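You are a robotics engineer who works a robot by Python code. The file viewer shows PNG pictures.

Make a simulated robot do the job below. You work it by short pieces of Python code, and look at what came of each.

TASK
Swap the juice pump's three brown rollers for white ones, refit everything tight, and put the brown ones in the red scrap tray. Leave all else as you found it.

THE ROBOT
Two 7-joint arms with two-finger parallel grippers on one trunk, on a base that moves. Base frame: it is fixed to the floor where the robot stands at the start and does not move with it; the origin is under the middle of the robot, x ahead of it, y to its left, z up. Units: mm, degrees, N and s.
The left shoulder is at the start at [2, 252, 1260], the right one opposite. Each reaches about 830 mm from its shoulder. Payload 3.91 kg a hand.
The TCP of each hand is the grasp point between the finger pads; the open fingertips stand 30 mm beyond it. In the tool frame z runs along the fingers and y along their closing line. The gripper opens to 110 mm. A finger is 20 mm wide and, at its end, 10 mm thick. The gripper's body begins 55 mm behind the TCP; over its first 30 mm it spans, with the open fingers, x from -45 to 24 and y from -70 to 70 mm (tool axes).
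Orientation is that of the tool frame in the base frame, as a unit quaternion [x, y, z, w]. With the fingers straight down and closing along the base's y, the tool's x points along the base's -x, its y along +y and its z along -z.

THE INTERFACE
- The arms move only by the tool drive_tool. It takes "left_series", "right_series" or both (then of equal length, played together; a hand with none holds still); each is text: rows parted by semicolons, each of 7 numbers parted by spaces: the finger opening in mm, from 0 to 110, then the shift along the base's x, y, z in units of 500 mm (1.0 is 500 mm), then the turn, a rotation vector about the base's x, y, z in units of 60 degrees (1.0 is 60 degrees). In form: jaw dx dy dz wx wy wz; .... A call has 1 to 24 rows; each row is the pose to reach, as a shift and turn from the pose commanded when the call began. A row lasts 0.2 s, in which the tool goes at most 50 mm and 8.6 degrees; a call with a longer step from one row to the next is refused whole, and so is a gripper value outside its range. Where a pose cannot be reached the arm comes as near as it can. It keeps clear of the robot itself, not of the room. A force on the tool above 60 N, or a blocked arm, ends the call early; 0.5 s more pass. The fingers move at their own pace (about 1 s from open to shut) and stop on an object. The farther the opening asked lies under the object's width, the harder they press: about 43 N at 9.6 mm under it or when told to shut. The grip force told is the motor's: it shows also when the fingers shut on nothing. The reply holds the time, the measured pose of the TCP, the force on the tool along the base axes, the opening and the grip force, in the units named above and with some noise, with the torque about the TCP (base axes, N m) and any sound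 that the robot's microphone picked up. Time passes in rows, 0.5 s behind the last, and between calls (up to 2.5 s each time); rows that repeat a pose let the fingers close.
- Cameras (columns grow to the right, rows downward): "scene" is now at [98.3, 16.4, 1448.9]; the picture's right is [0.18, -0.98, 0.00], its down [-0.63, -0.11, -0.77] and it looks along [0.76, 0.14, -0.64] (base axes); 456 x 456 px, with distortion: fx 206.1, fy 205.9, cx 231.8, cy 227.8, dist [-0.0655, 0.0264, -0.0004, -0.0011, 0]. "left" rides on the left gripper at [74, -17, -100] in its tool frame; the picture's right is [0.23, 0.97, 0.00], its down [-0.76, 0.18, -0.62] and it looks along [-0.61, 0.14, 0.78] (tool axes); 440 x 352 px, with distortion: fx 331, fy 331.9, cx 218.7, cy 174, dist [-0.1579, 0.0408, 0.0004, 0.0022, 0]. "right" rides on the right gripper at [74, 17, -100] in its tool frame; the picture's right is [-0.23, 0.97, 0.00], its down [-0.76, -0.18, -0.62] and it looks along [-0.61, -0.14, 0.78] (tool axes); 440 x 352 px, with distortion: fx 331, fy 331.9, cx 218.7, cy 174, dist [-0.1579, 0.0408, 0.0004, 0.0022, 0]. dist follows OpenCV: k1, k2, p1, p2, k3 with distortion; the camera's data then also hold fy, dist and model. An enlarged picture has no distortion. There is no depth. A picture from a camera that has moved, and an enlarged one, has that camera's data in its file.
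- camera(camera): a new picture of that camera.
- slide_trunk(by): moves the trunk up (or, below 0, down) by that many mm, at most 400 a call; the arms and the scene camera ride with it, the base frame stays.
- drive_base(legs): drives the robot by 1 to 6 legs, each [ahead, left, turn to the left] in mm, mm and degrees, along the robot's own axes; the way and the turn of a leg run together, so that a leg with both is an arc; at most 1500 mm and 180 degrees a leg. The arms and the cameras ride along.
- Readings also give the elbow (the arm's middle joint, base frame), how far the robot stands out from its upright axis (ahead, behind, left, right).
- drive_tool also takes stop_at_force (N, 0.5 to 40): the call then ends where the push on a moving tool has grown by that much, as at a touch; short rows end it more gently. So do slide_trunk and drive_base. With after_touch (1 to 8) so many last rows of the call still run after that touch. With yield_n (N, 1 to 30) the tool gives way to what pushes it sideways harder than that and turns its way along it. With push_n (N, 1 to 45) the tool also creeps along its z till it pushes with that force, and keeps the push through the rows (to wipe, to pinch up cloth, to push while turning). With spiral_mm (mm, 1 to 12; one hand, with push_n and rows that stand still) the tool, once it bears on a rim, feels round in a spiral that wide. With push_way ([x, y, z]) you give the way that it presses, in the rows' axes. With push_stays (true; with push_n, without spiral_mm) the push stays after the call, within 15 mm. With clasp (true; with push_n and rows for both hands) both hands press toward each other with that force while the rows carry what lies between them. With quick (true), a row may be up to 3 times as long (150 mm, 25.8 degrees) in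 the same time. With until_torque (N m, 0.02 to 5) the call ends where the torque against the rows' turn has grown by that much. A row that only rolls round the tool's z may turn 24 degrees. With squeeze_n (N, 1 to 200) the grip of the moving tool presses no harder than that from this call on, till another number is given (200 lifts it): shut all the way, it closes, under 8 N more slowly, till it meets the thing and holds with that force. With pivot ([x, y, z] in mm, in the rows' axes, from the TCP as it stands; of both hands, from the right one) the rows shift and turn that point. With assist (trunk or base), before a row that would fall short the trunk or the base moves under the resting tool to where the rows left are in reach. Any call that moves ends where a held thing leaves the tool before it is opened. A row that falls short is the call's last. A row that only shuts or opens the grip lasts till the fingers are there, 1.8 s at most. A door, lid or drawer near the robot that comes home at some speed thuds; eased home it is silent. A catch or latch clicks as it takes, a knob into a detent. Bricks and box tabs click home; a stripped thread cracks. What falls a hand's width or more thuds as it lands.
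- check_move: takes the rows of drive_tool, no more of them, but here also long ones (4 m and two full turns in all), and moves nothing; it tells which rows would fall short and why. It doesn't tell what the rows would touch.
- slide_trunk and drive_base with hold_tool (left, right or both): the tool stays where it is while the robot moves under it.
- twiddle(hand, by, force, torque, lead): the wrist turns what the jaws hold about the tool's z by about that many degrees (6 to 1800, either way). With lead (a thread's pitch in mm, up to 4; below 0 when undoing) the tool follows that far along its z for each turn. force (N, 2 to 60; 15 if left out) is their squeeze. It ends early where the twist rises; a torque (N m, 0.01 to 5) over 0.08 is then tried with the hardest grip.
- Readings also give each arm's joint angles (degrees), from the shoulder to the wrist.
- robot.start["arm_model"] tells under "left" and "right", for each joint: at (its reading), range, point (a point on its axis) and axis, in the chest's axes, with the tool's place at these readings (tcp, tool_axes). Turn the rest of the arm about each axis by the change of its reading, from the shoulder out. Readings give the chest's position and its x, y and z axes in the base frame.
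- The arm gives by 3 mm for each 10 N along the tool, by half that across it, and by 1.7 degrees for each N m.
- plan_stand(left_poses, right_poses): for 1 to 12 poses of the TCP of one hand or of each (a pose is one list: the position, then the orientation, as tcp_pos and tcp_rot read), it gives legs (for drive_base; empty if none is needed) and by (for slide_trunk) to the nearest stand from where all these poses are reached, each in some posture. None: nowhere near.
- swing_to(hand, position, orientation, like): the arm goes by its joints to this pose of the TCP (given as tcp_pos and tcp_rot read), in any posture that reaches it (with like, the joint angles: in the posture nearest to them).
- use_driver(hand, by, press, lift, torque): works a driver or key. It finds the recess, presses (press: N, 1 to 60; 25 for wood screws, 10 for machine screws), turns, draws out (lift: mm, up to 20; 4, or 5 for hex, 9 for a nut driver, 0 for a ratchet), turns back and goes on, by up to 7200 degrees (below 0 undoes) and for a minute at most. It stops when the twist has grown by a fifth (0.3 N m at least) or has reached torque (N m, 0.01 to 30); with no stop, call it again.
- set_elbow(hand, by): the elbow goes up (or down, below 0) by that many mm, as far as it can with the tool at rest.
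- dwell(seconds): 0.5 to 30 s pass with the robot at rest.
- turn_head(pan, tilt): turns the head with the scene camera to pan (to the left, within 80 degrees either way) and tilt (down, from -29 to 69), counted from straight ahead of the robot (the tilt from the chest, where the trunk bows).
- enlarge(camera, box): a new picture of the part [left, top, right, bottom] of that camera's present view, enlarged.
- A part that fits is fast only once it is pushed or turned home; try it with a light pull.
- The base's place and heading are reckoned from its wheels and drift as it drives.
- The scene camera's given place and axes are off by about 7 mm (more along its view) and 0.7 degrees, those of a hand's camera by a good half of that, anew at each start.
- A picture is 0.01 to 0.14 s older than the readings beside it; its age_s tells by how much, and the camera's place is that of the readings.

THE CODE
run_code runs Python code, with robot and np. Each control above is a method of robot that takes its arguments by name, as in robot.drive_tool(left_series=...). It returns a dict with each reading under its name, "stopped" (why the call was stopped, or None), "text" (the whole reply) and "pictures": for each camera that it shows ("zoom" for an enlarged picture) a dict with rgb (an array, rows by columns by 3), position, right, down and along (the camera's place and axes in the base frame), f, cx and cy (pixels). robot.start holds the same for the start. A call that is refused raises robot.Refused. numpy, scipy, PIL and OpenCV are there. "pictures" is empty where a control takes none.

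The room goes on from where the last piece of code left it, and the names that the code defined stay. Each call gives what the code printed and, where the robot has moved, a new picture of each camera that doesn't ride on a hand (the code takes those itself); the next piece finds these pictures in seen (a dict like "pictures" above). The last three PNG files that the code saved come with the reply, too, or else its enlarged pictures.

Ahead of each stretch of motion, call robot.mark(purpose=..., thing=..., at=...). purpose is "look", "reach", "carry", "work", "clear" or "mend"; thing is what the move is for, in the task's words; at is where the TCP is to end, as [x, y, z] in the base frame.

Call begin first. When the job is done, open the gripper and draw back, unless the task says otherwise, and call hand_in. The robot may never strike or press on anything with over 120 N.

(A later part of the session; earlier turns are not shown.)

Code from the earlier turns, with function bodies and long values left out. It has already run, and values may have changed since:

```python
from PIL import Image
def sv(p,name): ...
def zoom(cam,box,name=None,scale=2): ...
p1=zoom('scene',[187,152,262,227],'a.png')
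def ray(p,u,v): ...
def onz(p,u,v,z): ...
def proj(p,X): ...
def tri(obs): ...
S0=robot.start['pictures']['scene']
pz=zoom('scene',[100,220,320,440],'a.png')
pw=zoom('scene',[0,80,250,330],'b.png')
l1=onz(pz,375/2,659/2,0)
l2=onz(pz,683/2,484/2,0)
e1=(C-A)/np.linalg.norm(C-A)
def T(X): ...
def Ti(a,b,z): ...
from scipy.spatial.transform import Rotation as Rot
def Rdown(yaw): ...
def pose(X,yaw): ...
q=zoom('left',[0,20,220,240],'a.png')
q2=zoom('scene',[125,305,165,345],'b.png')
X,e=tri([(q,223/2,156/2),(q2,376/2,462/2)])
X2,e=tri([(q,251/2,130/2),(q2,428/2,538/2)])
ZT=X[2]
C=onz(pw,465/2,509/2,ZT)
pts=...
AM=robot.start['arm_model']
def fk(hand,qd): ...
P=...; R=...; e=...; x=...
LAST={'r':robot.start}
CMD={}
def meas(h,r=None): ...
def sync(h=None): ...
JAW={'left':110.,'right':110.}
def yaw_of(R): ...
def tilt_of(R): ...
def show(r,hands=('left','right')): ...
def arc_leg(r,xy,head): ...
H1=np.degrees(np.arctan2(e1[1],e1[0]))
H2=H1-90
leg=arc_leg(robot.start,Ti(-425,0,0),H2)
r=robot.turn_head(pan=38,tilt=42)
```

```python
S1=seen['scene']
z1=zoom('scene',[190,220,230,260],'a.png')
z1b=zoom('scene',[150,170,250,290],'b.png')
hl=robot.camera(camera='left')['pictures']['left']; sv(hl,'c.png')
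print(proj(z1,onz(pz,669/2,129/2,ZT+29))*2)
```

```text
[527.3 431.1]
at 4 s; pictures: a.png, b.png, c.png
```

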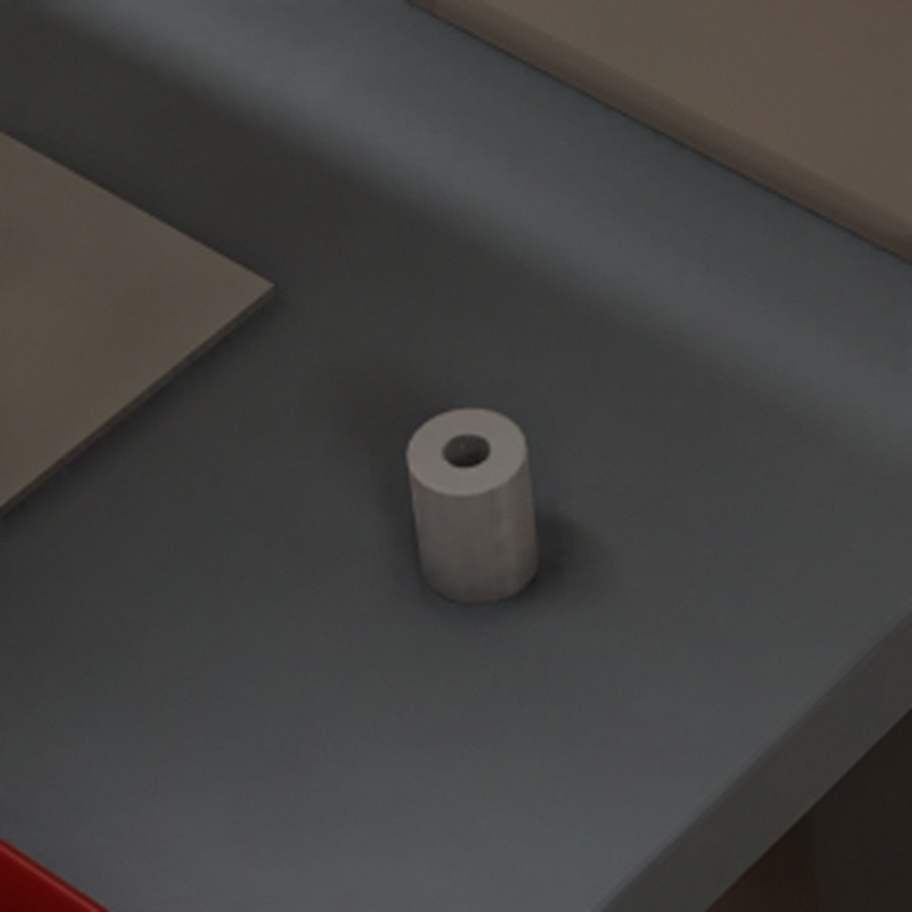

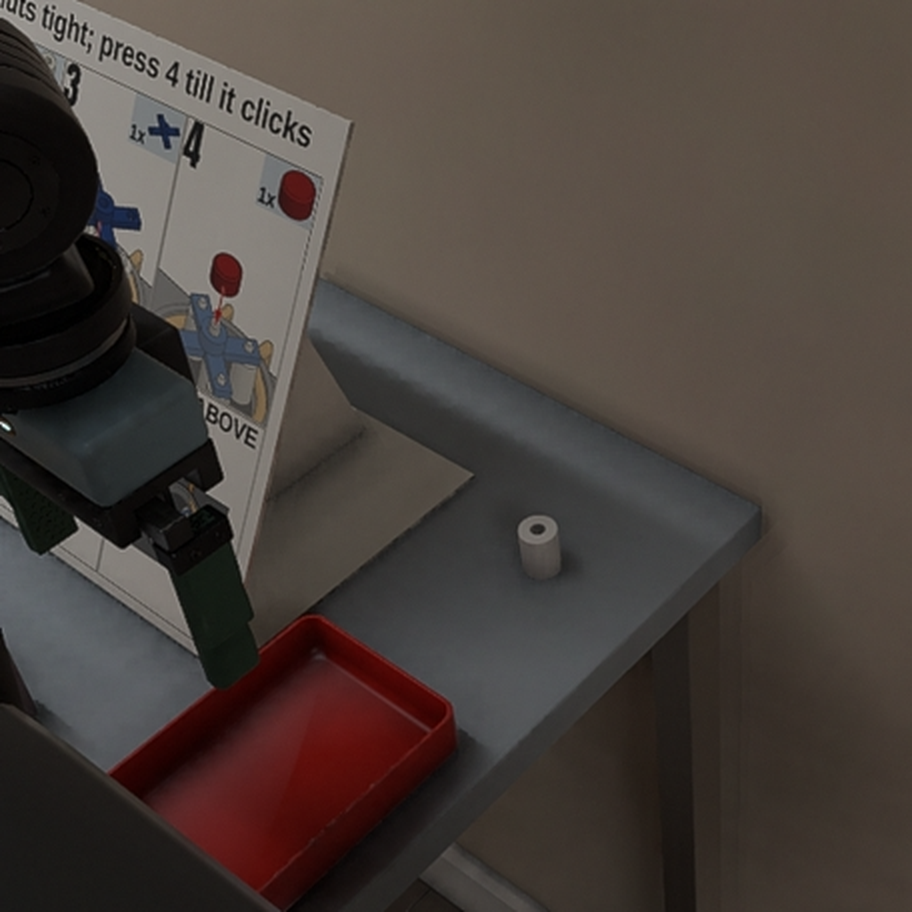

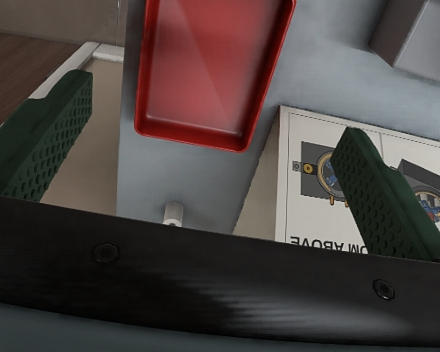

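```python
hz=zoom('left',[140,185,210,241],'a.png')
hz2=zoom('left',[120,80,320,240],'b.png')
for z in (29,31): print(T(onz(z1,466/2,451/2,ZT+z)))
print('bottom',T(onz(z1,478/2,558/2,ZT)))
o,d=ray(z1,466/2,451/2); X=onz(z1,466/2,451/2,ZT+29); print('dia',120/2/z1['f']*((X-o)@z1['along']))
print(tri([(z1,466/2,451/2),(hl,172,225)]), T(tri([(z1,466/2,451/2),(hl,172,225)])[0]))
print('board top',T(tri([(z1b,351/2,121/2),(p1,815/2,513/2)])[0]))
for z in (1050,1075,1100): print(T(onz(z1b,351/2,121/2,z)),T(onz(p1,815/2,513/2,z)))
print('stand',T(onz(z1,274/2,286/2,ZT)),'corner',T(onz(z1b,760/2,506/2,ZT)),'board foot',T(onz(hl,279,105,ZT)))
```

```text
[ 85.5 500.2 822.3]
[ 84.  498.9 824.3]
bottom [ 85.3 500.4 793.3]
dia 22.40533417570514
(array([706.4,   6. , 822.7]), [1.5, 1.5]) [ 83.9 498.4 822.7]
board top [347.9 619.2 934.1]
[ 185.4  495.9 1050. ] [ 180.   508.6 1050. ]
[ 150.4  469.3 1075. ] [ 143.8  484.7 1075. ]
[ 115.3  442.7 1100. ] [ 107.6  460.8 1100. ]
stand [169.1 530.2 793.3] corner [ 15.1 617.7 793.3] board foot [163.6 327.8 793.3]
at 4 s; pictures: a.png, b.png
```

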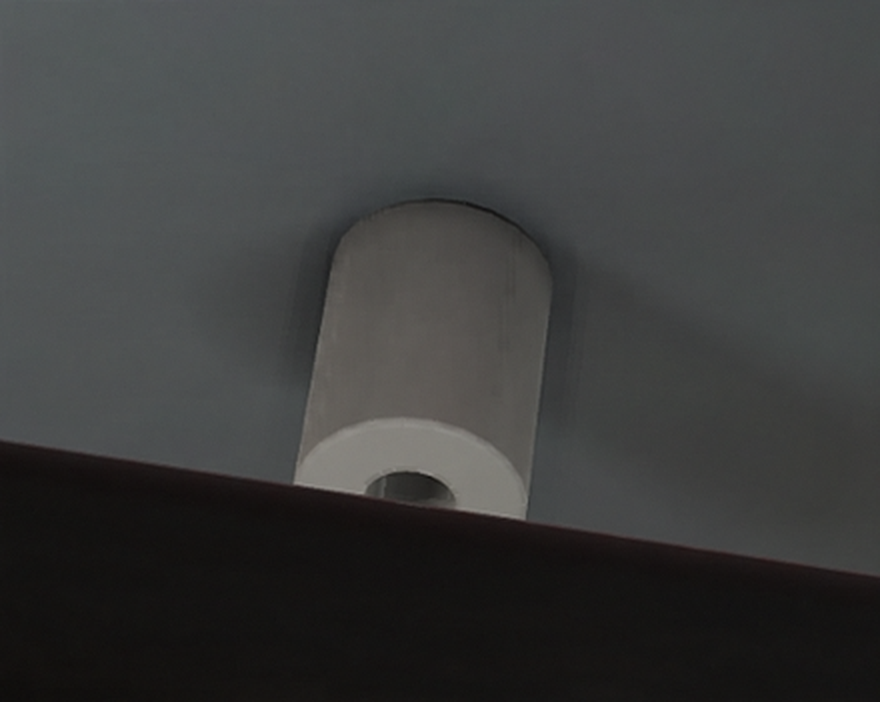

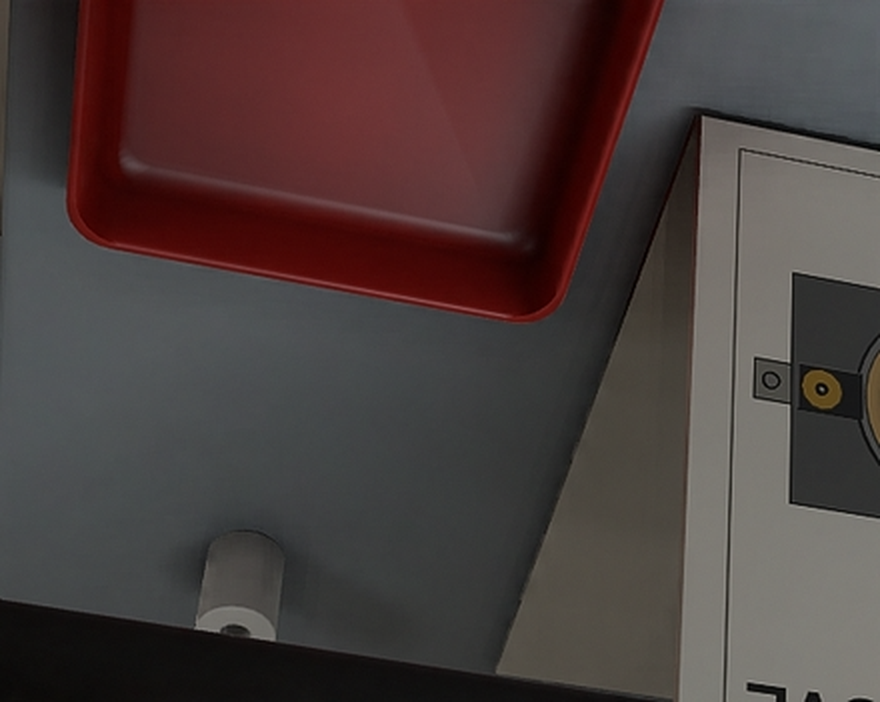

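```python
from scipy.spatial.transform import Slerp
from scipy.ndimage import gaussian_filter1d
def mkpath(h,wps,speed=42.,turn=7.5,rnd=25.):
    # wps: list of (pos, Rotation or None, jaw or None); returns dense path and its length in rows
    p0,R0=CMD[h]; P=[p0];Rs=[R0];J=[JAW[h]]
    for w in wps:
        P.append(P[-1] if w[0] is None else np.array(w[0],float)); Rs.append(Rs[-1] if w[1] is None else w[1]); J.append(J[-1] if w[2] is None else w[2])
    s=[0.]
    for i in range(1,len(P)):
        s.append(s[-1]+max(np.linalg.norm(P[i]-P[i-1])/speed,np.degrees((Rs[i]*Rs[i-1].inv()).magnitude())/turn,1e-3))
    s=np.array(s); n=600; u=np.linspace(0,s[-1],n); u[-1]=s[-1]
    X=np.stack([np.interp(u,s,np.array(P)[:,k]) for k in range(3)],1)
    W=(Slerp(s,Rot.concatenate(Rs))(u)*R0.inv()).as_rotvec()
    Jj=np.interp(u,s,J)
    if len(P)>2 and rnd>0:
        sg=min(rnd/2/speed/(s[-1]/n),n/8)
        def sm(Y):
            pad=int(4*sg)+1
            Z=np.concatenate([2*Y[0]-Y[pad:0:-1],Y,2*Y[-1]-Y[-2:-pad-2:-1]])
            return gaussian_filter1d(Z,sg,axis=0)[pad:-pad]
        X=sm(X);W=sm(W)
    return X-p0,W,Jj,s[-1]
def rows_of(path,N):
    D,W,J,L=path
    t=np.arange(1,N+1)/N
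    # gentle start and stop
    tt=np.linspace(0,1,400); a=min(0.5,1.5/N); v=np.minimum(1,np.minimum(tt/a+0.35,(1-tt)/a+0.2)); c=np.concatenate([[0],np.cumsum((v[1:]+v[:-1])/2)]); c/=c[-1]
    f=np.interp(t,tt,c)*(len(D)-1); ii=np.arange(len(D))
    return np.array([[np.interp(x,ii,J)]+[np.interp(x,ii,D[:,k]) for k in range(3)]+[np.interp(x,ii,W[:,k]) for k in range(3)] for x in f])
def fmt(rows): return '; '.join('%.2f %.6f %.6f %.6f %.6f %.6f %.6f'%(r[0],*(np.array(r[1:4])/500),*(np.degrees(r[4:7])/60)) for r in rows)
def send(rows,check=False,quiet=False,**kw):
    args={h+'_series':fmt(v) for h,v in rows.items()}
    if check:
        r=robot.check_move(**args); print(r['text']); return r
    r=robot.drive_tool(**args,**kw); LAST['r']=r
    special=r['stopped'] or any(k in kw for k in ('push_n','yield_n','spiral_mm','pivot'))
    for h,v in rows.items():
        JAW[h]=float(v[-1][0])
        if special: sync(h)
        else: CMD[h]=(CMD[h][0]+np.array(v[-1][1:4]),Rot.from_rotvec(v[-1][4:7])*CMD[h][1])
    if not quiet: show(r,list(rows))
    return r
def move(left=None,right=None,speed=42.,turn=7.5,rnd=25.,hold=0,tail=None,check=False,quiet=False,**kw):
    paths={h:mkpath(h,w,speed,turn,rnd) for h,w in (('left',left),('right',right)) if w}
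    L=max(p[3] for p in paths.values()); N=int(np.ceil(L+0.9)) if L>0.3 else 1
    rows={}
    for h,p in paths.items():
        v=rows_of(p,N)
        for k in range(hold): v=np.vstack([v,v[-1]])
        if tail is not None:
            x=v[-1].copy(); x[0]=tail; v=np.vstack([v,x])
        rows[h]=v
    return send(rows,check=check,quiet=quiet,**kw)
def grip(h,w,n=1,**kw): return send({h:[[w,0,0,0,0,0,0]]*n},**kw)
def mark(purpose,thing,at): robot.mark(purpose=purpose,thing=thing,at=[float(v) for v in at])
def cam(h,name=None,scale=2):
    p=robot.camera(camera=h)['pictures'][h]
    if name:
        im=Image.fromarray(p['rgb']); im.resize((im.width*scale,im.height*scale),Image.LANCZOS).save(name)
    return p
w=[(Ti(55,370,995),Rdown(H1-30),70),(Ti(72,470,995),Rdown(H1),55),(Ti(82,498,990),Rdown(H1),55)]
r=move(left=w,check=True)
```

```text
every row is in reach
at 4 s; pictures: scene
```

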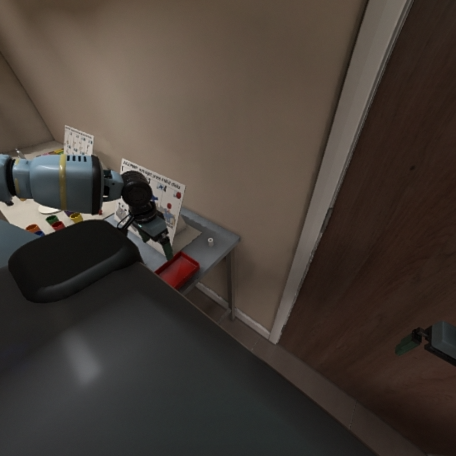

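```python
mark('reach','white roller at the back of the table',Ti(84,498,838))
r=move(left=w)
h1=cam('left','a.png')
zoom('scene',[150,150,270,270],'b.png');
```

```text
t 7.5 stopped: None
left [705.2   4.7 989.7] T [ 82.2 498.7 989.7] yaw 36.4 tilt [-0.4 -0.1] F [-0.1, -0.4, -0.3] M [0.0, -0.01, 0.0] open 54.9 grip 0.1 q [60.4, 50.0, -38.3, 66.6, 60.8, -99.7, 92.9] elbowT [  75.4  192.7 1145.6]
  > left joints allow a turn about the tool's z of: [270.0, -80.0]
at 7 s; pictures: scene, a.png, b.png
```

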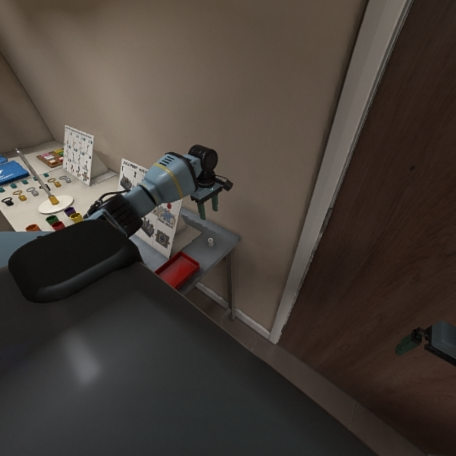

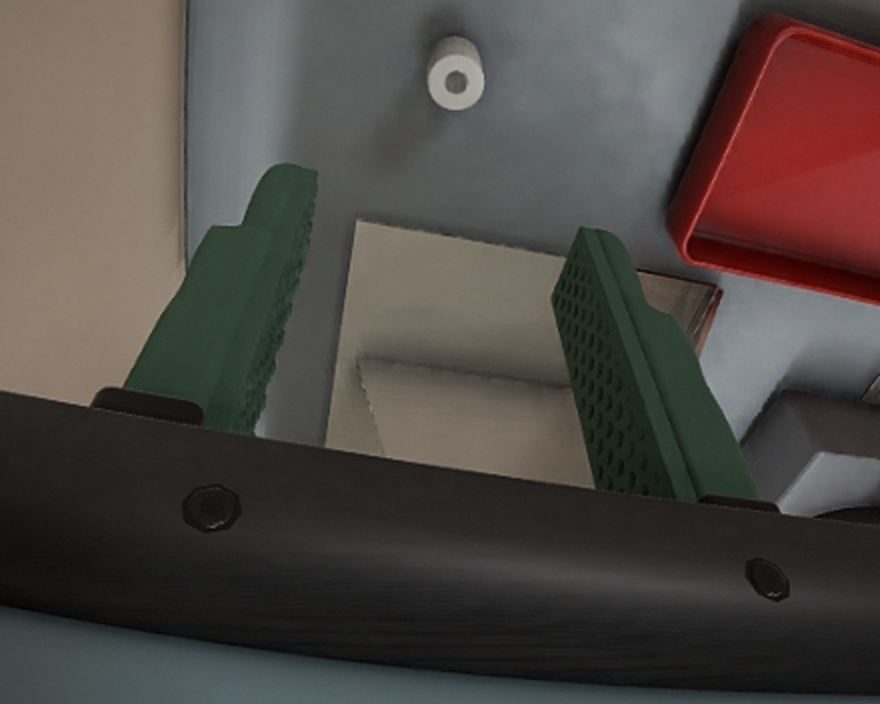

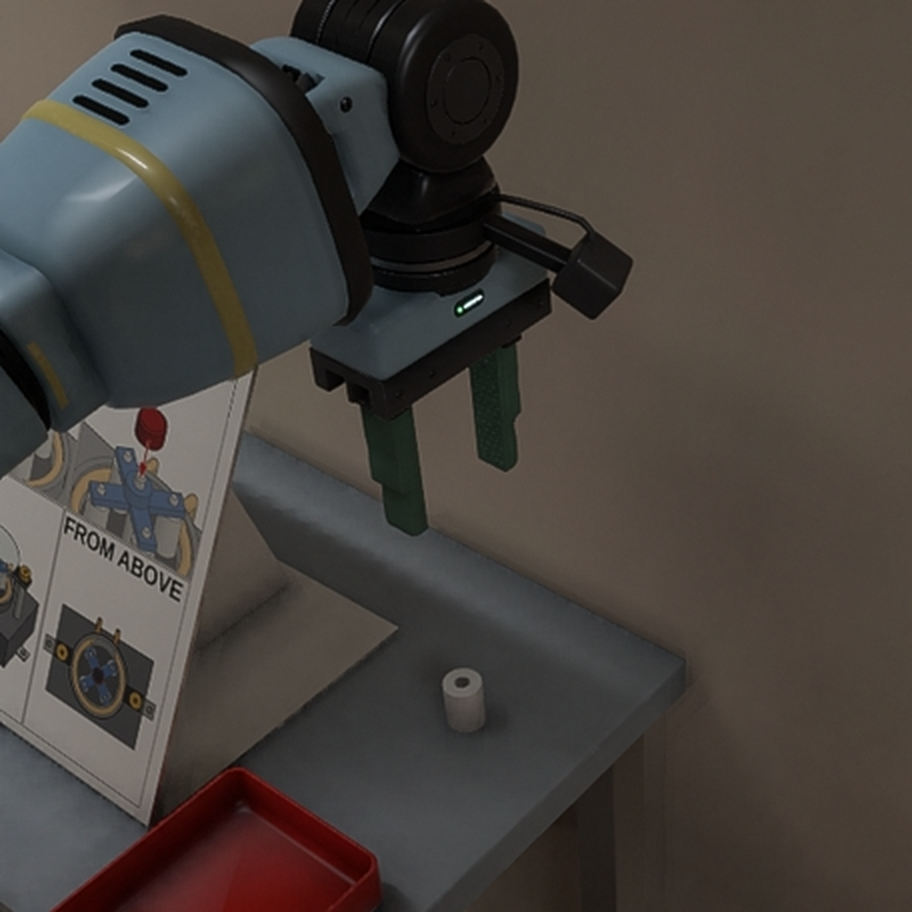

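```python
X,e=tri([(z1,466/2,451/2),(h1,455.5/2,82/2),(hz,411/2,492/2)]); print(T(X),e)
r=robot.slide_trunk(by=-110,hold_tool='right'); LAST['r']=r; sync(); show(r); print(r['chest position'],r['chest axes'],r['stands out'],r['trunk travel left (down, up)'])
h2=cam('left','a.png')
h2z=zoom('left',[170,50,280,138],'b.png')
```

```text
[ 80.9 492.3 828.1] [3.4, 2.5, 3.0]
t 9.8 stopped: None
left [705.   6. 881.] T [ 82.8 497.5 881. ] yaw 36.4 tilt [-0.1 -0.3] F [-0.9, 1.3, -0.4] M [0.0, 0.01, -0.01] open 54.9 grip 0.0 q [60.7, 49.4, -12.2, 85.0, 52.3, -111.6, 93.8] elbowT [ 79.1 205.6 973.7]
right [  91.8 -358.5  961. ] T [-626.8  424.6  961. ] yaw -53.0 tilt [ 0.2 -0.2] F [0.3, -1.0, 0.1] M [0.02, 0.03, 0.0] open 110.1 grip 0.0 q [86.2, 42.3, -51.5, 121.6, 78.7, -115.3, 69.3] elbowT [-879.8  301.7 1026.2]
[28.2, 71.3, 1149.4] [[0.541, -0.7141, -0.4443], [0.7971, 0.6038, 0.0], [0.2682, -0.3541, 0.8959]] [561.0, 289.0, 579.0, 536.0] [-404.0, 110.0]
at 10 s; pictures: scene, a.png, b.png
```

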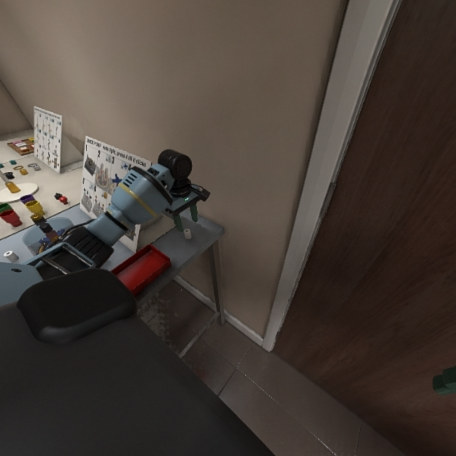

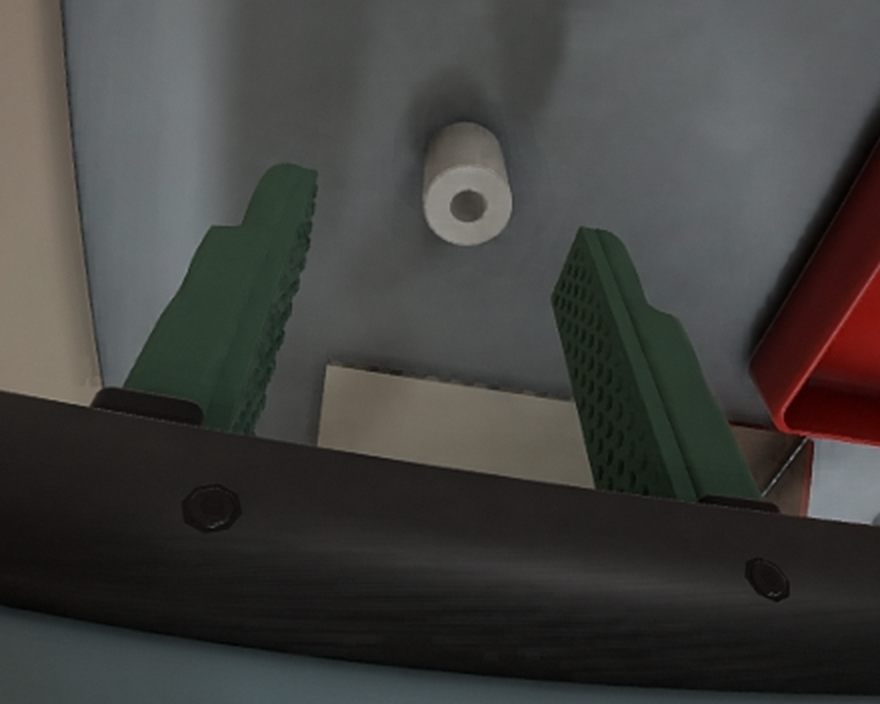

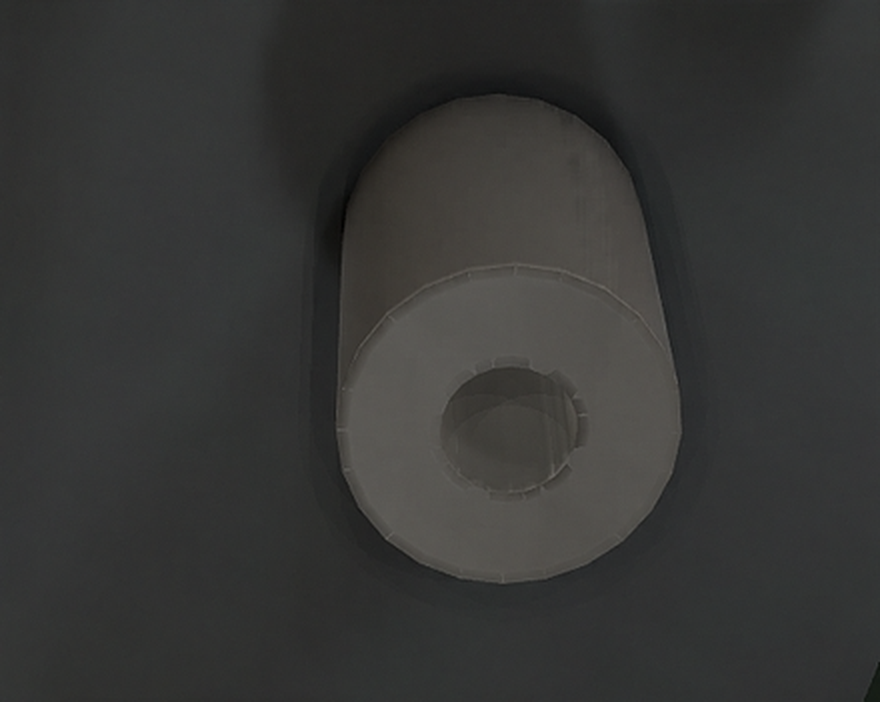

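```python
def camframe(p): return np.array(p['position'],float),np.stack([p['right'],p['down'],p['along']],1)
def mount(h,n=8):
    ts=[];Rs=[]
    for i in range(n):
        r=robot.camera(camera=h);p=r['pictures'][h]
        rr=r if h+'_tcp_pos' in r else LAST['r']
        t,R=meas(h,rr);o,C=camframe(p)
        ts.append(R.inv().apply(o-t));Rs.append(R.inv().as_matrix()@C)
    return np.mean(ts,0),Rot.from_matrix(np.mean(Rs,0)).as_matrix(),np.std(ts,0),list(r.keys())
np.set_printoptions(precision=2,suppress=True)
MT={h:mount(h) for h in ('left','right')}
for h in MT: print(MT[h])
def intool(h,p):
    q=dict(p);t,C=MT[h][:2];q['position']=t;q['right'],q['down'],q['along']=C.T;return q
fl=zoom('left',[115,70,185,126],'a.png'); fr=zoom('left',[260,105,330,161],'b.png')
for s,p in ((-1,fl),(1,fr)):
    print(proj(intool('left',p),[[10,s*27.45,30],[-10,s*27.45,30],[10,s*37.45,30]])*2)
```

```text
(array([ 74.71, -17.39, -99.48]), array([[ 0.23, -0.76, -0.61],
       [ 0.97,  0.18,  0.14],
       [-0.  , -0.62,  0.78]]), array([0., 0., 0.]), ['stopped', 'text', 'taken', 'pictures'])
(array([  72.76,   18.02, -100.33]), array([[-0.23, -0.76, -0.61],
       [ 0.97, -0.18, -0.14],
       [ 0.  , -0.62,  0.78]]), array([0., 0., 0.]), ['stopped', 'text', 'taken', 'pictures'])
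[[583.55 332.39]
 [521.46 803.5 ]
 [298.4  272.2 ]]
[[286.92 212.13]
 [111.92 646.07]
 [543.19 266.23]]
at 10 s; pictures: a.png, b.png
```

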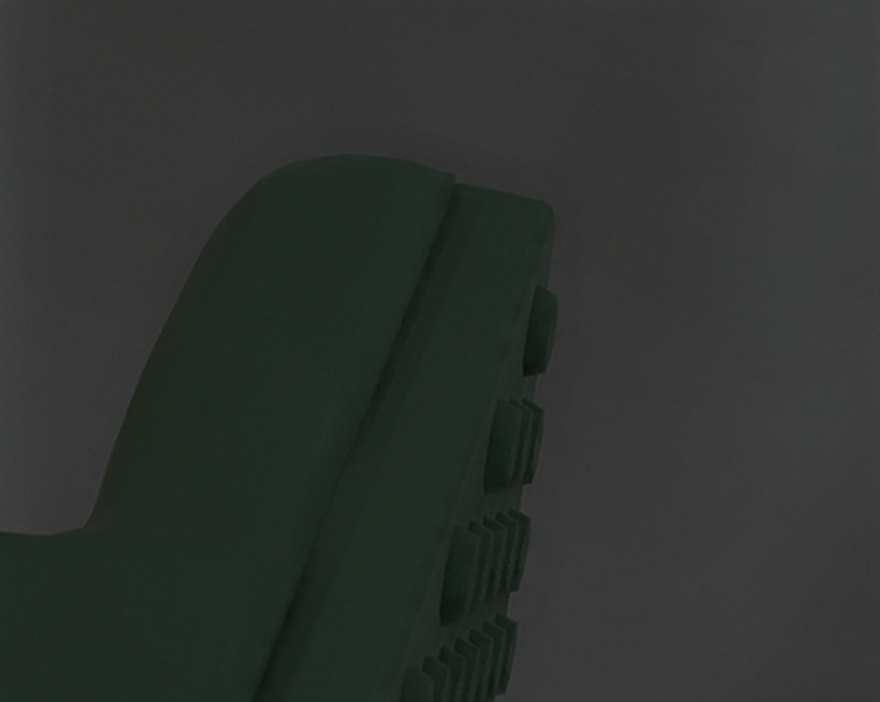

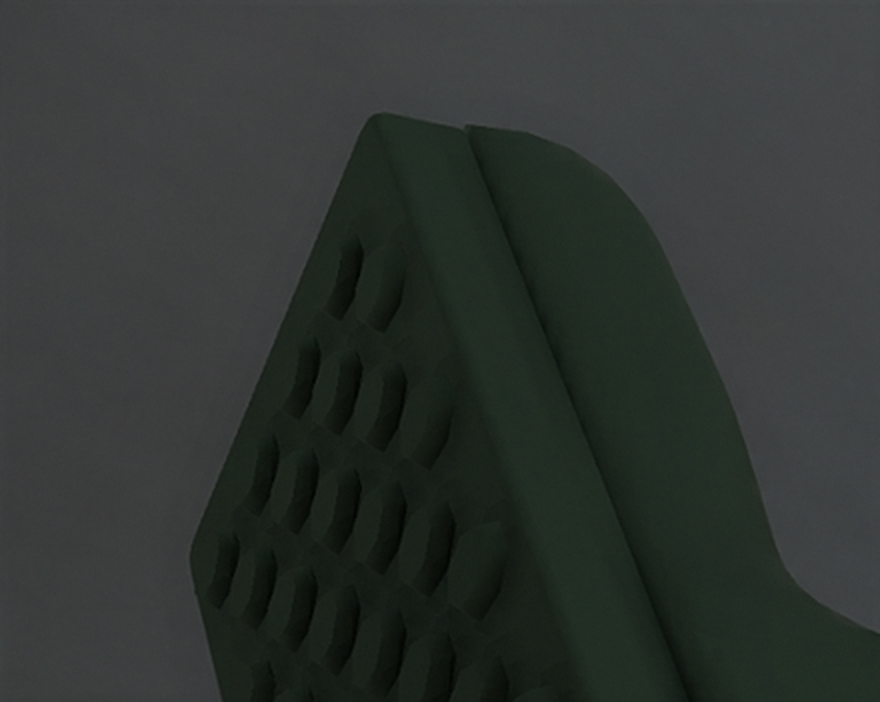

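```python
from scipy.optimize import least_squares
CAL={k:np.zeros(6) for k in ('scene','left','right')}
def corr(p,c):
    o,C=camframe(p); q=dict(p); q['position']=o+C@c[:3]; C2=C@Rot.from_rotvec(np.radians(c[3:])).as_matrix(); q['right'],q['down'],q['along']=C2.T; return q
# nominal mounts
def nominal(h):
    s=-1 if h=='left' else 1
    return np.array([74.,17.*s,-100.]),MT[h][1]
print(MT['left'][1].round(4).tolist(),MT['right'][1].round(4).tolist())
for h,p in (('left',H0left),('right',H0right)):
    t,R=meas(h,robot.start);o,C=camframe(p);print(R.inv().apply(o-t),(R.inv().as_matrix()@C).round(4).tolist())
```

```text
[[0.227, -0.7612, -0.6074], [0.9739, 0.1768, 0.1423], [-0.0009, -0.6239, 0.7815]] [[-0.2288, -0.7624, -0.6053], [0.9735, -0.1786, -0.143], [0.0009, -0.622, 0.783]]
[  74.4  -18.2 -100.8] [[0.2288, -0.761, -0.607], [0.9735, 0.1794, 0.1422], [0.0006, -0.6234, 0.7818]]
[ 71.63  15.66 -99.98] [[-0.2265, -0.7627, -0.6059], [0.9741, -0.1779, -0.14], [-0.001, -0.6218, 0.7831]]
at 10 s; pictures: none, as the robot has not moved
```

```python
for i in range(3):
    r=robot.dwell(seconds=0.5); LAST['r']=r
    for h in ('left','right'):
        p=cam(h); t,R=meas(h,r);o,C=camframe(p)
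        print(h,t,o,R.inv().apply(o-t),np.degrees((Rot.from_matrix(R.inv().as_matrix()@C)*Rot.from_matrix(MT[h][1]).inv()).as_rotvec()),r[h+'_tcp_rot'])
```

```text
left [704.9   4.5 880.4] [656.2 -51.8 980.8] [  73.04  -16.53 -100.07] [ 0.08  0.   -0.09] [-0.312, 0.95, -0.001, -0.002]
right [  92.8 -358.2  960.4] [  62.6 -290.2 1060.2] [  72.21   16.74 -100.01] [-0.07  0.08 -0.19] [0.446, 0.895, -0.001, 0.001]
left [704.9   4.6 880.2] [656.2 -51.8 980.6] [  73.1   -16.61 -100.07] [ 0.06  0.01 -0.09] [-0.312, 0.95, -0.001, -0.002]
right [  92.8 -358.1  960.2] [  62.6 -290.1 1060. ] [  72.21   16.74 -100.01] [-0.08  0.1  -0.19] [0.446, 0.895, -0.001, 0.001]
left [704.9   4.6 880.1] [656.2 -51.8 980.5] [  73.1   -16.61 -100.07] [ 0.06  0.01 -0.09] [-0.312, 0.95, -0.001, -0.002]
right [  92.8 -358.1  960.1] [  62.6 -290.1 1060. ] [  72.21   16.74 -100.11] [-0.07  0.1  -0.19] [0.446, 0.895, -0.001, 0.001]
at 11 s; pictures: scene
```

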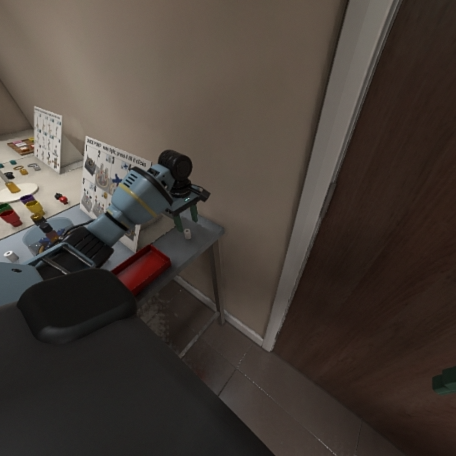

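```python
print(h2['position'],h2z['position'],fl['position'],cam('left')['position'],h1['position'])
def nomC(h):
    s=-1 if h=='left' else 1
    a=np.array([-74,-17*s,0.]); rgt=np.array([-0.2285*s,0.9735,0]); al=np.array([-0.6066,-0.1424*s,0.7822]); al/=np.linalg.norm(al); rgt-=al*(rgt@al); rgt/=np.linalg.norm(rgt)
    return np.stack([rgt,np.cross(al,rgt),al],1)
def intool(h,p):
    q=dict(p);s=-1 if h=='left' else 1
    q['position']=np.array([74.,17*s,-100]);q['right'],q['down'],q['along']=nomC(h).T;return q
fing={'left':[(fl,555/2,203/2,10,-1,54.9),(fr,376/2,110/2,10,1,54.9),(fr,188/2,560/2,-10,1,54.9),(q,349/2,191/2,10,-1,109.8),(q,353/2,320/2,-10,-1,109.8),(H0left,347.5,126.5,10,1,109.8),(H0left,329.5,160,-10,1,109.8)],'right':[]}
PT={'w1':[('left',hz,411/2,492/2),('left',h1,455.5/2,82/2),('left',h2z,510/2,427/2),('scene',z1,466/2,451/2)],
    'st':[('left',h1,357/2,220/2),('left',h2,327/2,365/2),('scene',z1,274/2,286/2)],
    'bf':[('left',hz2,700/2,112/2),('left',h1,721/2,289/2),('left',h2,810/2,438/2)]}
def BA(PT,fing,verbose=True,sp=0.6,sf=0.3):
    names=list(PT); X0=[tri([(p,u,v) for c,p,u,v in PT[n]])[0] for n in names]
    cams=['scene','left','right']
    def res(x):
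        c={k:x[6*i:6*i+6] for i,k in enumerate(cams)}; g=x[18:21]; R=[]
        for k in cams:
            s=1 if k=='scene' else 0.6
            R+=list(c[k]/(np.array([3.5,3.5,6,.45,.45,.45])*s))
        R+=[(g[0]-0.7)/0.3,g[1]/0.7,g[2]/0.3]
        for h in fing:
            for p,u,v,xx,s,w in fing[h]:
                o,d=ray(corr(intool(h,p),c[h]),u,v); P=np.array([xx*(1+g[2]/10),s*(w/2+g[0]),30+g[1]])
                R+=list(np.cross(P-o,d)/sf)
        for i,n in enumerate(names):
            for k,p,u,v in PT[n]:
                o,d=ray(corr(p,c[k]),u,v); R+=list(np.cross(x[21+3*i:24+3*i]-o,d)/(sp if k!='scene' else 1.5*sp))
        return np.array(R)
    s=least_squares(res,np.concatenate([np.zeros(21)]+X0))
    if verbose:
        for i,k in enumerate(cams): print(k,s.x[6*i:6*i+6])
        print('g',s.x[18:21],'cost',s.cost,'n',len(s.fun),'max',np.abs(s.fun).max(),np.abs(s.fun).argmax())
        for i,n in enumerate(names): print(n,s.x[21+3*i:24+3*i],T(s.x[21+3*i:24+3*i]))
    return {k:s.x[6*i:6*i+6] for i,k in enumerate(cams)},{n:s.x[21+3*i:24+3*i] for i,n in enumerate(names)}
c,XX=BA(PT,fing)
print('nominal only',T(tri([(p,u,v) for k,p,u,v in PT['w1'][:3]])[0]))
```

```text
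[655.4 -51.8 980.9] [655.4 -51.8 980.9] [655.4 -51.8 980.9] [656.2 -51.8 980.5] [ 655.8  -52.5 1091.8]
scene [-1.05  0.37 -0.51 -0.08 -0.27  0.02]
left [-1.49  2.03  6.36 -0.02  0.06  0.15]
right [0. 0. 0. 0. 0. 0.]
g [ 0.9  -0.05 -0.19] cost 6.7626850184390195 n 72 max 1.7669580529662379 8
w1 [701.38  11.73 828.82] [ 83.32 490.77 828.82]
st [783.62  37.64 801.99] [164.8  519.   801.99]
bf [666.23 189.38 802.13] [161.02 327.18 802.13]
nominal only [ 81.13 490.38 826.49]
at 11 s; pictures: none, as the robot has not moved
```

```python
CAL.update(c); sync()
W1=XX['w1'].copy()
mark('reach','white roller at the back of the table',W1+[0,0,14])
r=move(left=[(W1+[0,0,38],Rdown(H1),42),(W1+[0,0,14],None,36)],speed=22,rnd=8)
r=grip('left',14)
g1=cam('left','a.png'); g1z=zoom('left',[165,80,295,184],'b.png')
```

```text
t 12.6 stopped: None
left [701.   11.5 842.1] T [ 82.88 490.73 842.1 ] yaw 36.7 tilt [0.29 0.22] F [1.1, -1.0, -0.4] M [0.01, 0.01, -0.01] open 36.1 grip 0.0 q [56.8, 51.8, -16.2, 84.7, 54.6, -104.4, 95.5] elbowT [ 85.13 187.97 972.7 ]
  > left joints allow a turn about the tool's z of: [270.0, -80.0]
t 13.2 stopped: None
left [701.1  11.6 842. ] T [ 83.02 490.71 842.  ] yaw 36.7 tilt [0.29 0.22] F [0.7, 0.3, -0.1] M [0.0, 0.0, -0.01] open 19.9 grip 24.3 q [56.8, 51.8, -16.2, 84.7, 54.6, -104.4, 95.5] elbowT [ 85.13 187.97 972.7 ]
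  > left joints allow a turn about the tool's z of: [270.0, -80.0]
at 13 s; pictures: scene, a.png, b.png
```

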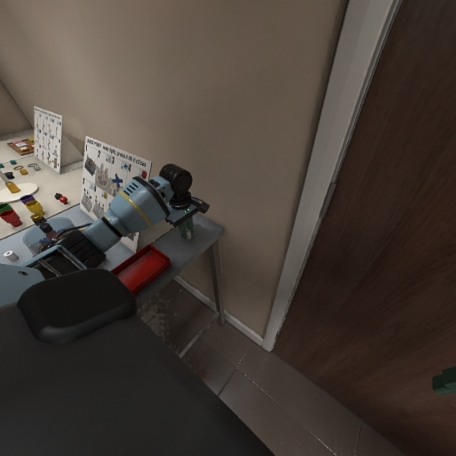

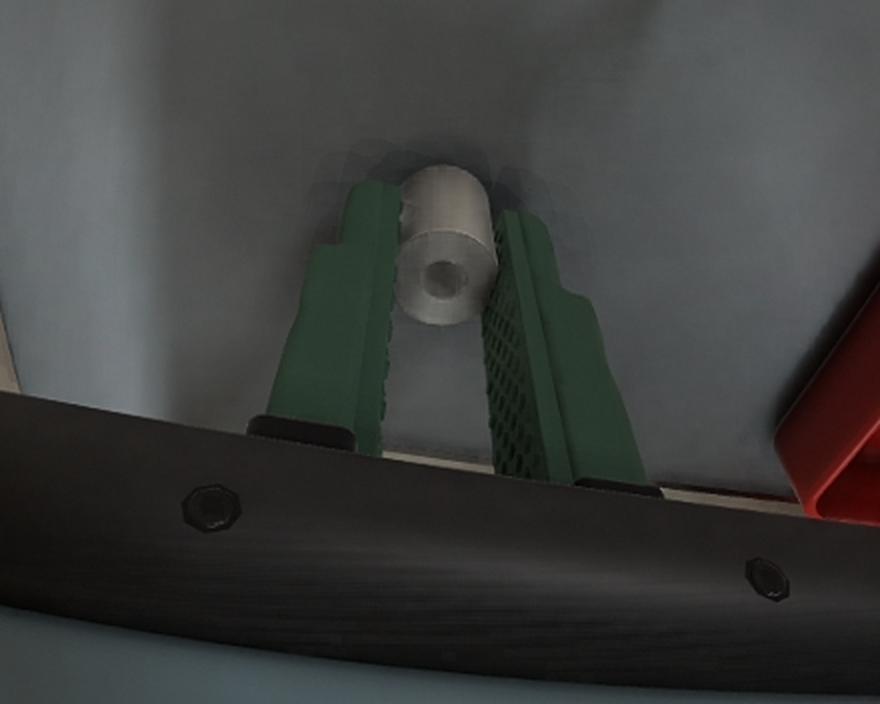

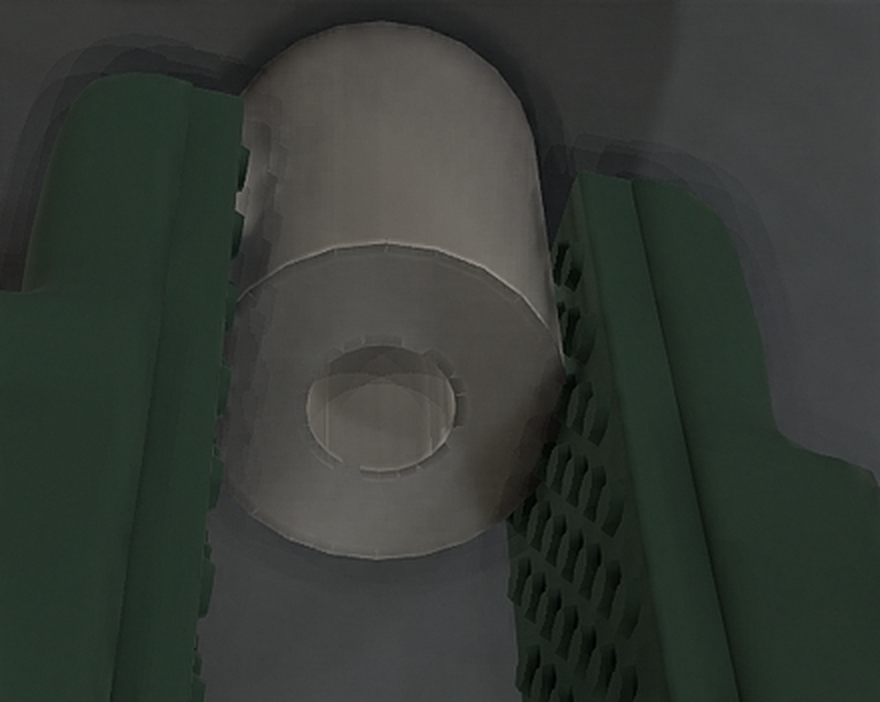

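```python
mark('carry','white roller from the back of the table',Ti(540,130,1020))
r=robot.slide_trunk(by=60); LAST['r']=r; sync(); show(r); print(r['chest position'],r['chest axes'],r['stands out'],r['robot x, y, heading'])
w=[(Ti(60,465,985),Rdown(H1),None),(Ti(-20,420,1020),Rdown(H1-20),None),(Ti(-213,387,1020),Rdown(H1-60),None)]
r=move(left=w,check=True)
if 'every row' in r['text']: r=move(left=w)
g2=cam('left','a.png')
```

```text
t 14.5 stopped: None
left [700.6  13.  901.1] T [ 83.46 489.28 901.1 ] yaw 36.8 tilt [0.11 0.04] F [0.5, -1.3, 0.6] M [0.02, 0.03, -0.02] open 19.9 grip 24.8 q [50.8, 42.2, -8.2, 78.5, 42.1, -108.7, 87.7] elbowT [  50.96  194.73 1015.5 ]
right [  93.9 -358.  1018.9] T [-624.81  425.42 1018.9 ] yaw -53.0 tilt [0. 0.] F [0.4, -0.5, 1.8] M [-0.02, -0.02, -0.01] open 110.1 grip 0.1 q [77.2, 40.4, -51.3, 116.7, 75.5, -115.0, 65.1] elbowT [-869.61  279.88 1086.2 ]
[13.4, 89.0, 1214.4] [[0.5734, -0.757, -0.3132], [0.7971, 0.6038, -0.0001], [0.1892, -0.2496, 0.9497]] [553.0, 280.0, 560.0, 527.0] [-0.6, 107.1, -52.6]
every row is in reach
t 17.4 stopped: None
left [ 402.8  -82.5 1022.5] T [-212.57  388.41 1022.5 ] yaw -23.4 tilt [0. 0.] F [-0.6, -0.7, -0.6] M [0.01, 0.0, -0.03] open 19.9 grip 24.3 q [90.9, 48.9, -69.0, 123.9, 84.8, -102.6, 101.6] elbowT [  64.44  267.65 1148.1 ]
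  > left joints allow a turn about the tool's z of: [270.0, -70.0]
at 17 s; pictures: scene, a.png
```

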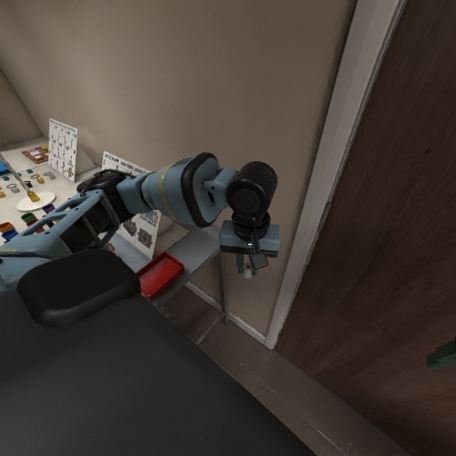

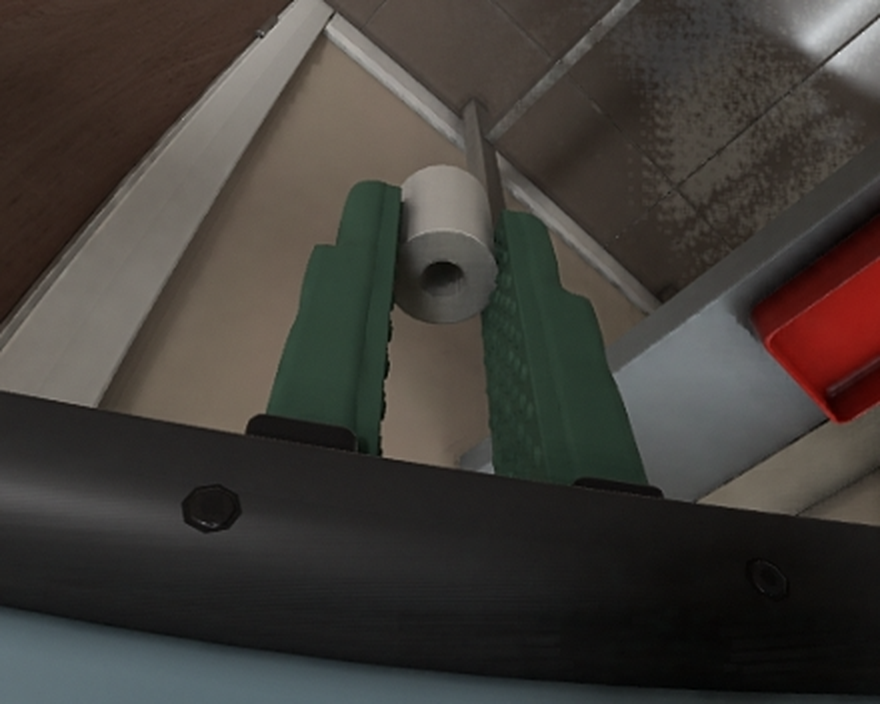

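```python
r=LAST['r']; x,y,hd=r['robot x, y, heading']; print(T(np.array([x,y,0])))
def leg_to(p0,p1,hd):
    d=(p1-p0)[:2];a=np.radians(hd);return [float(d[0]*np.cos(a)+d[1]*np.sin(a)),float(-d[0]*np.sin(a)+d[1]*np.cos(a)),0.]
P0=np.array([x,y,0]);P1=Ti(-345,-280,0);P2=Ti(325,-275,0)
legs=[leg_to(P0,P1,hd),leg_to(P1,P2,hd)];print(legs)
mark('carry','white roller from the back of the table',Ti(535,115,1022))
r=robot.drive_base(legs=legs); LAST['r']=r; sync(); show(r); print(r['robot x, y, heading'],r['stands out'])
r=robot.turn_head(pan=0,tilt=36); LAST['r']=r
```

```text
[-423.33   -4.4     0.  ]
[[-274.4791517425265, 82.18222800640639, 0.0], [14.37761381029759, 669.8643774833246, 0.0]]
t 25.0 stopped: None
left [ 836.5  576.8 1023.2] T [ 528.7   117.67 1023.2 ] yaw -23.4 tilt [-0.14 -0.09] F [0.4, 0.7, 0.8] M [-0.02, 0.03, -0.01] open 19.8 grip 24.7 q [90.8, 48.9, -68.9, 123.8, 84.8, -102.6, 101.6] elbowT [ 801.8    -3.87 1147.5 ]
right [ 526.1  299.9 1019.8] T [ 114.41  154.91 1019.8 ] yaw -53.0 tilt [ 0.   -0.26] F [-0.2, -0.1, 0.1] M [-0.01, 0.02, 0.01] open 110.1 grip 0.0 q [77.3, 40.4, -51.3, 116.7, 75.5, -115.0, 65.2] elbowT [-131.77   12.08 1089.3 ]
[431.0, 761.5, -52.9] [474.0, 280.0, 558.0, 526.0]
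at 26 s; pictures: scene
```

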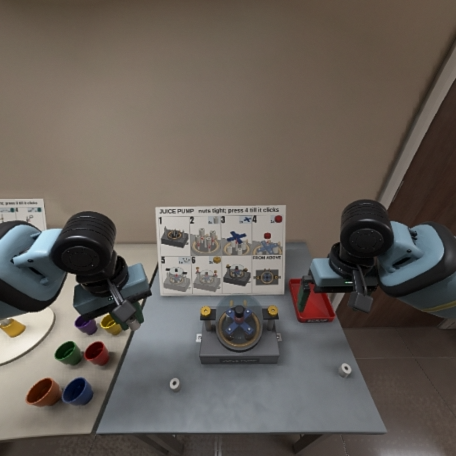

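```python
S2=seen['scene']
f1=zoom('scene',[192,280,288,376],'a.png')
f2=zoom('scene',[155,200,225,270],'b.png')
f3=zoom('scene',[218,200,288,270],'c.png')
```

```text
at 26 s; pictures: a.png, b.png, c.png
```

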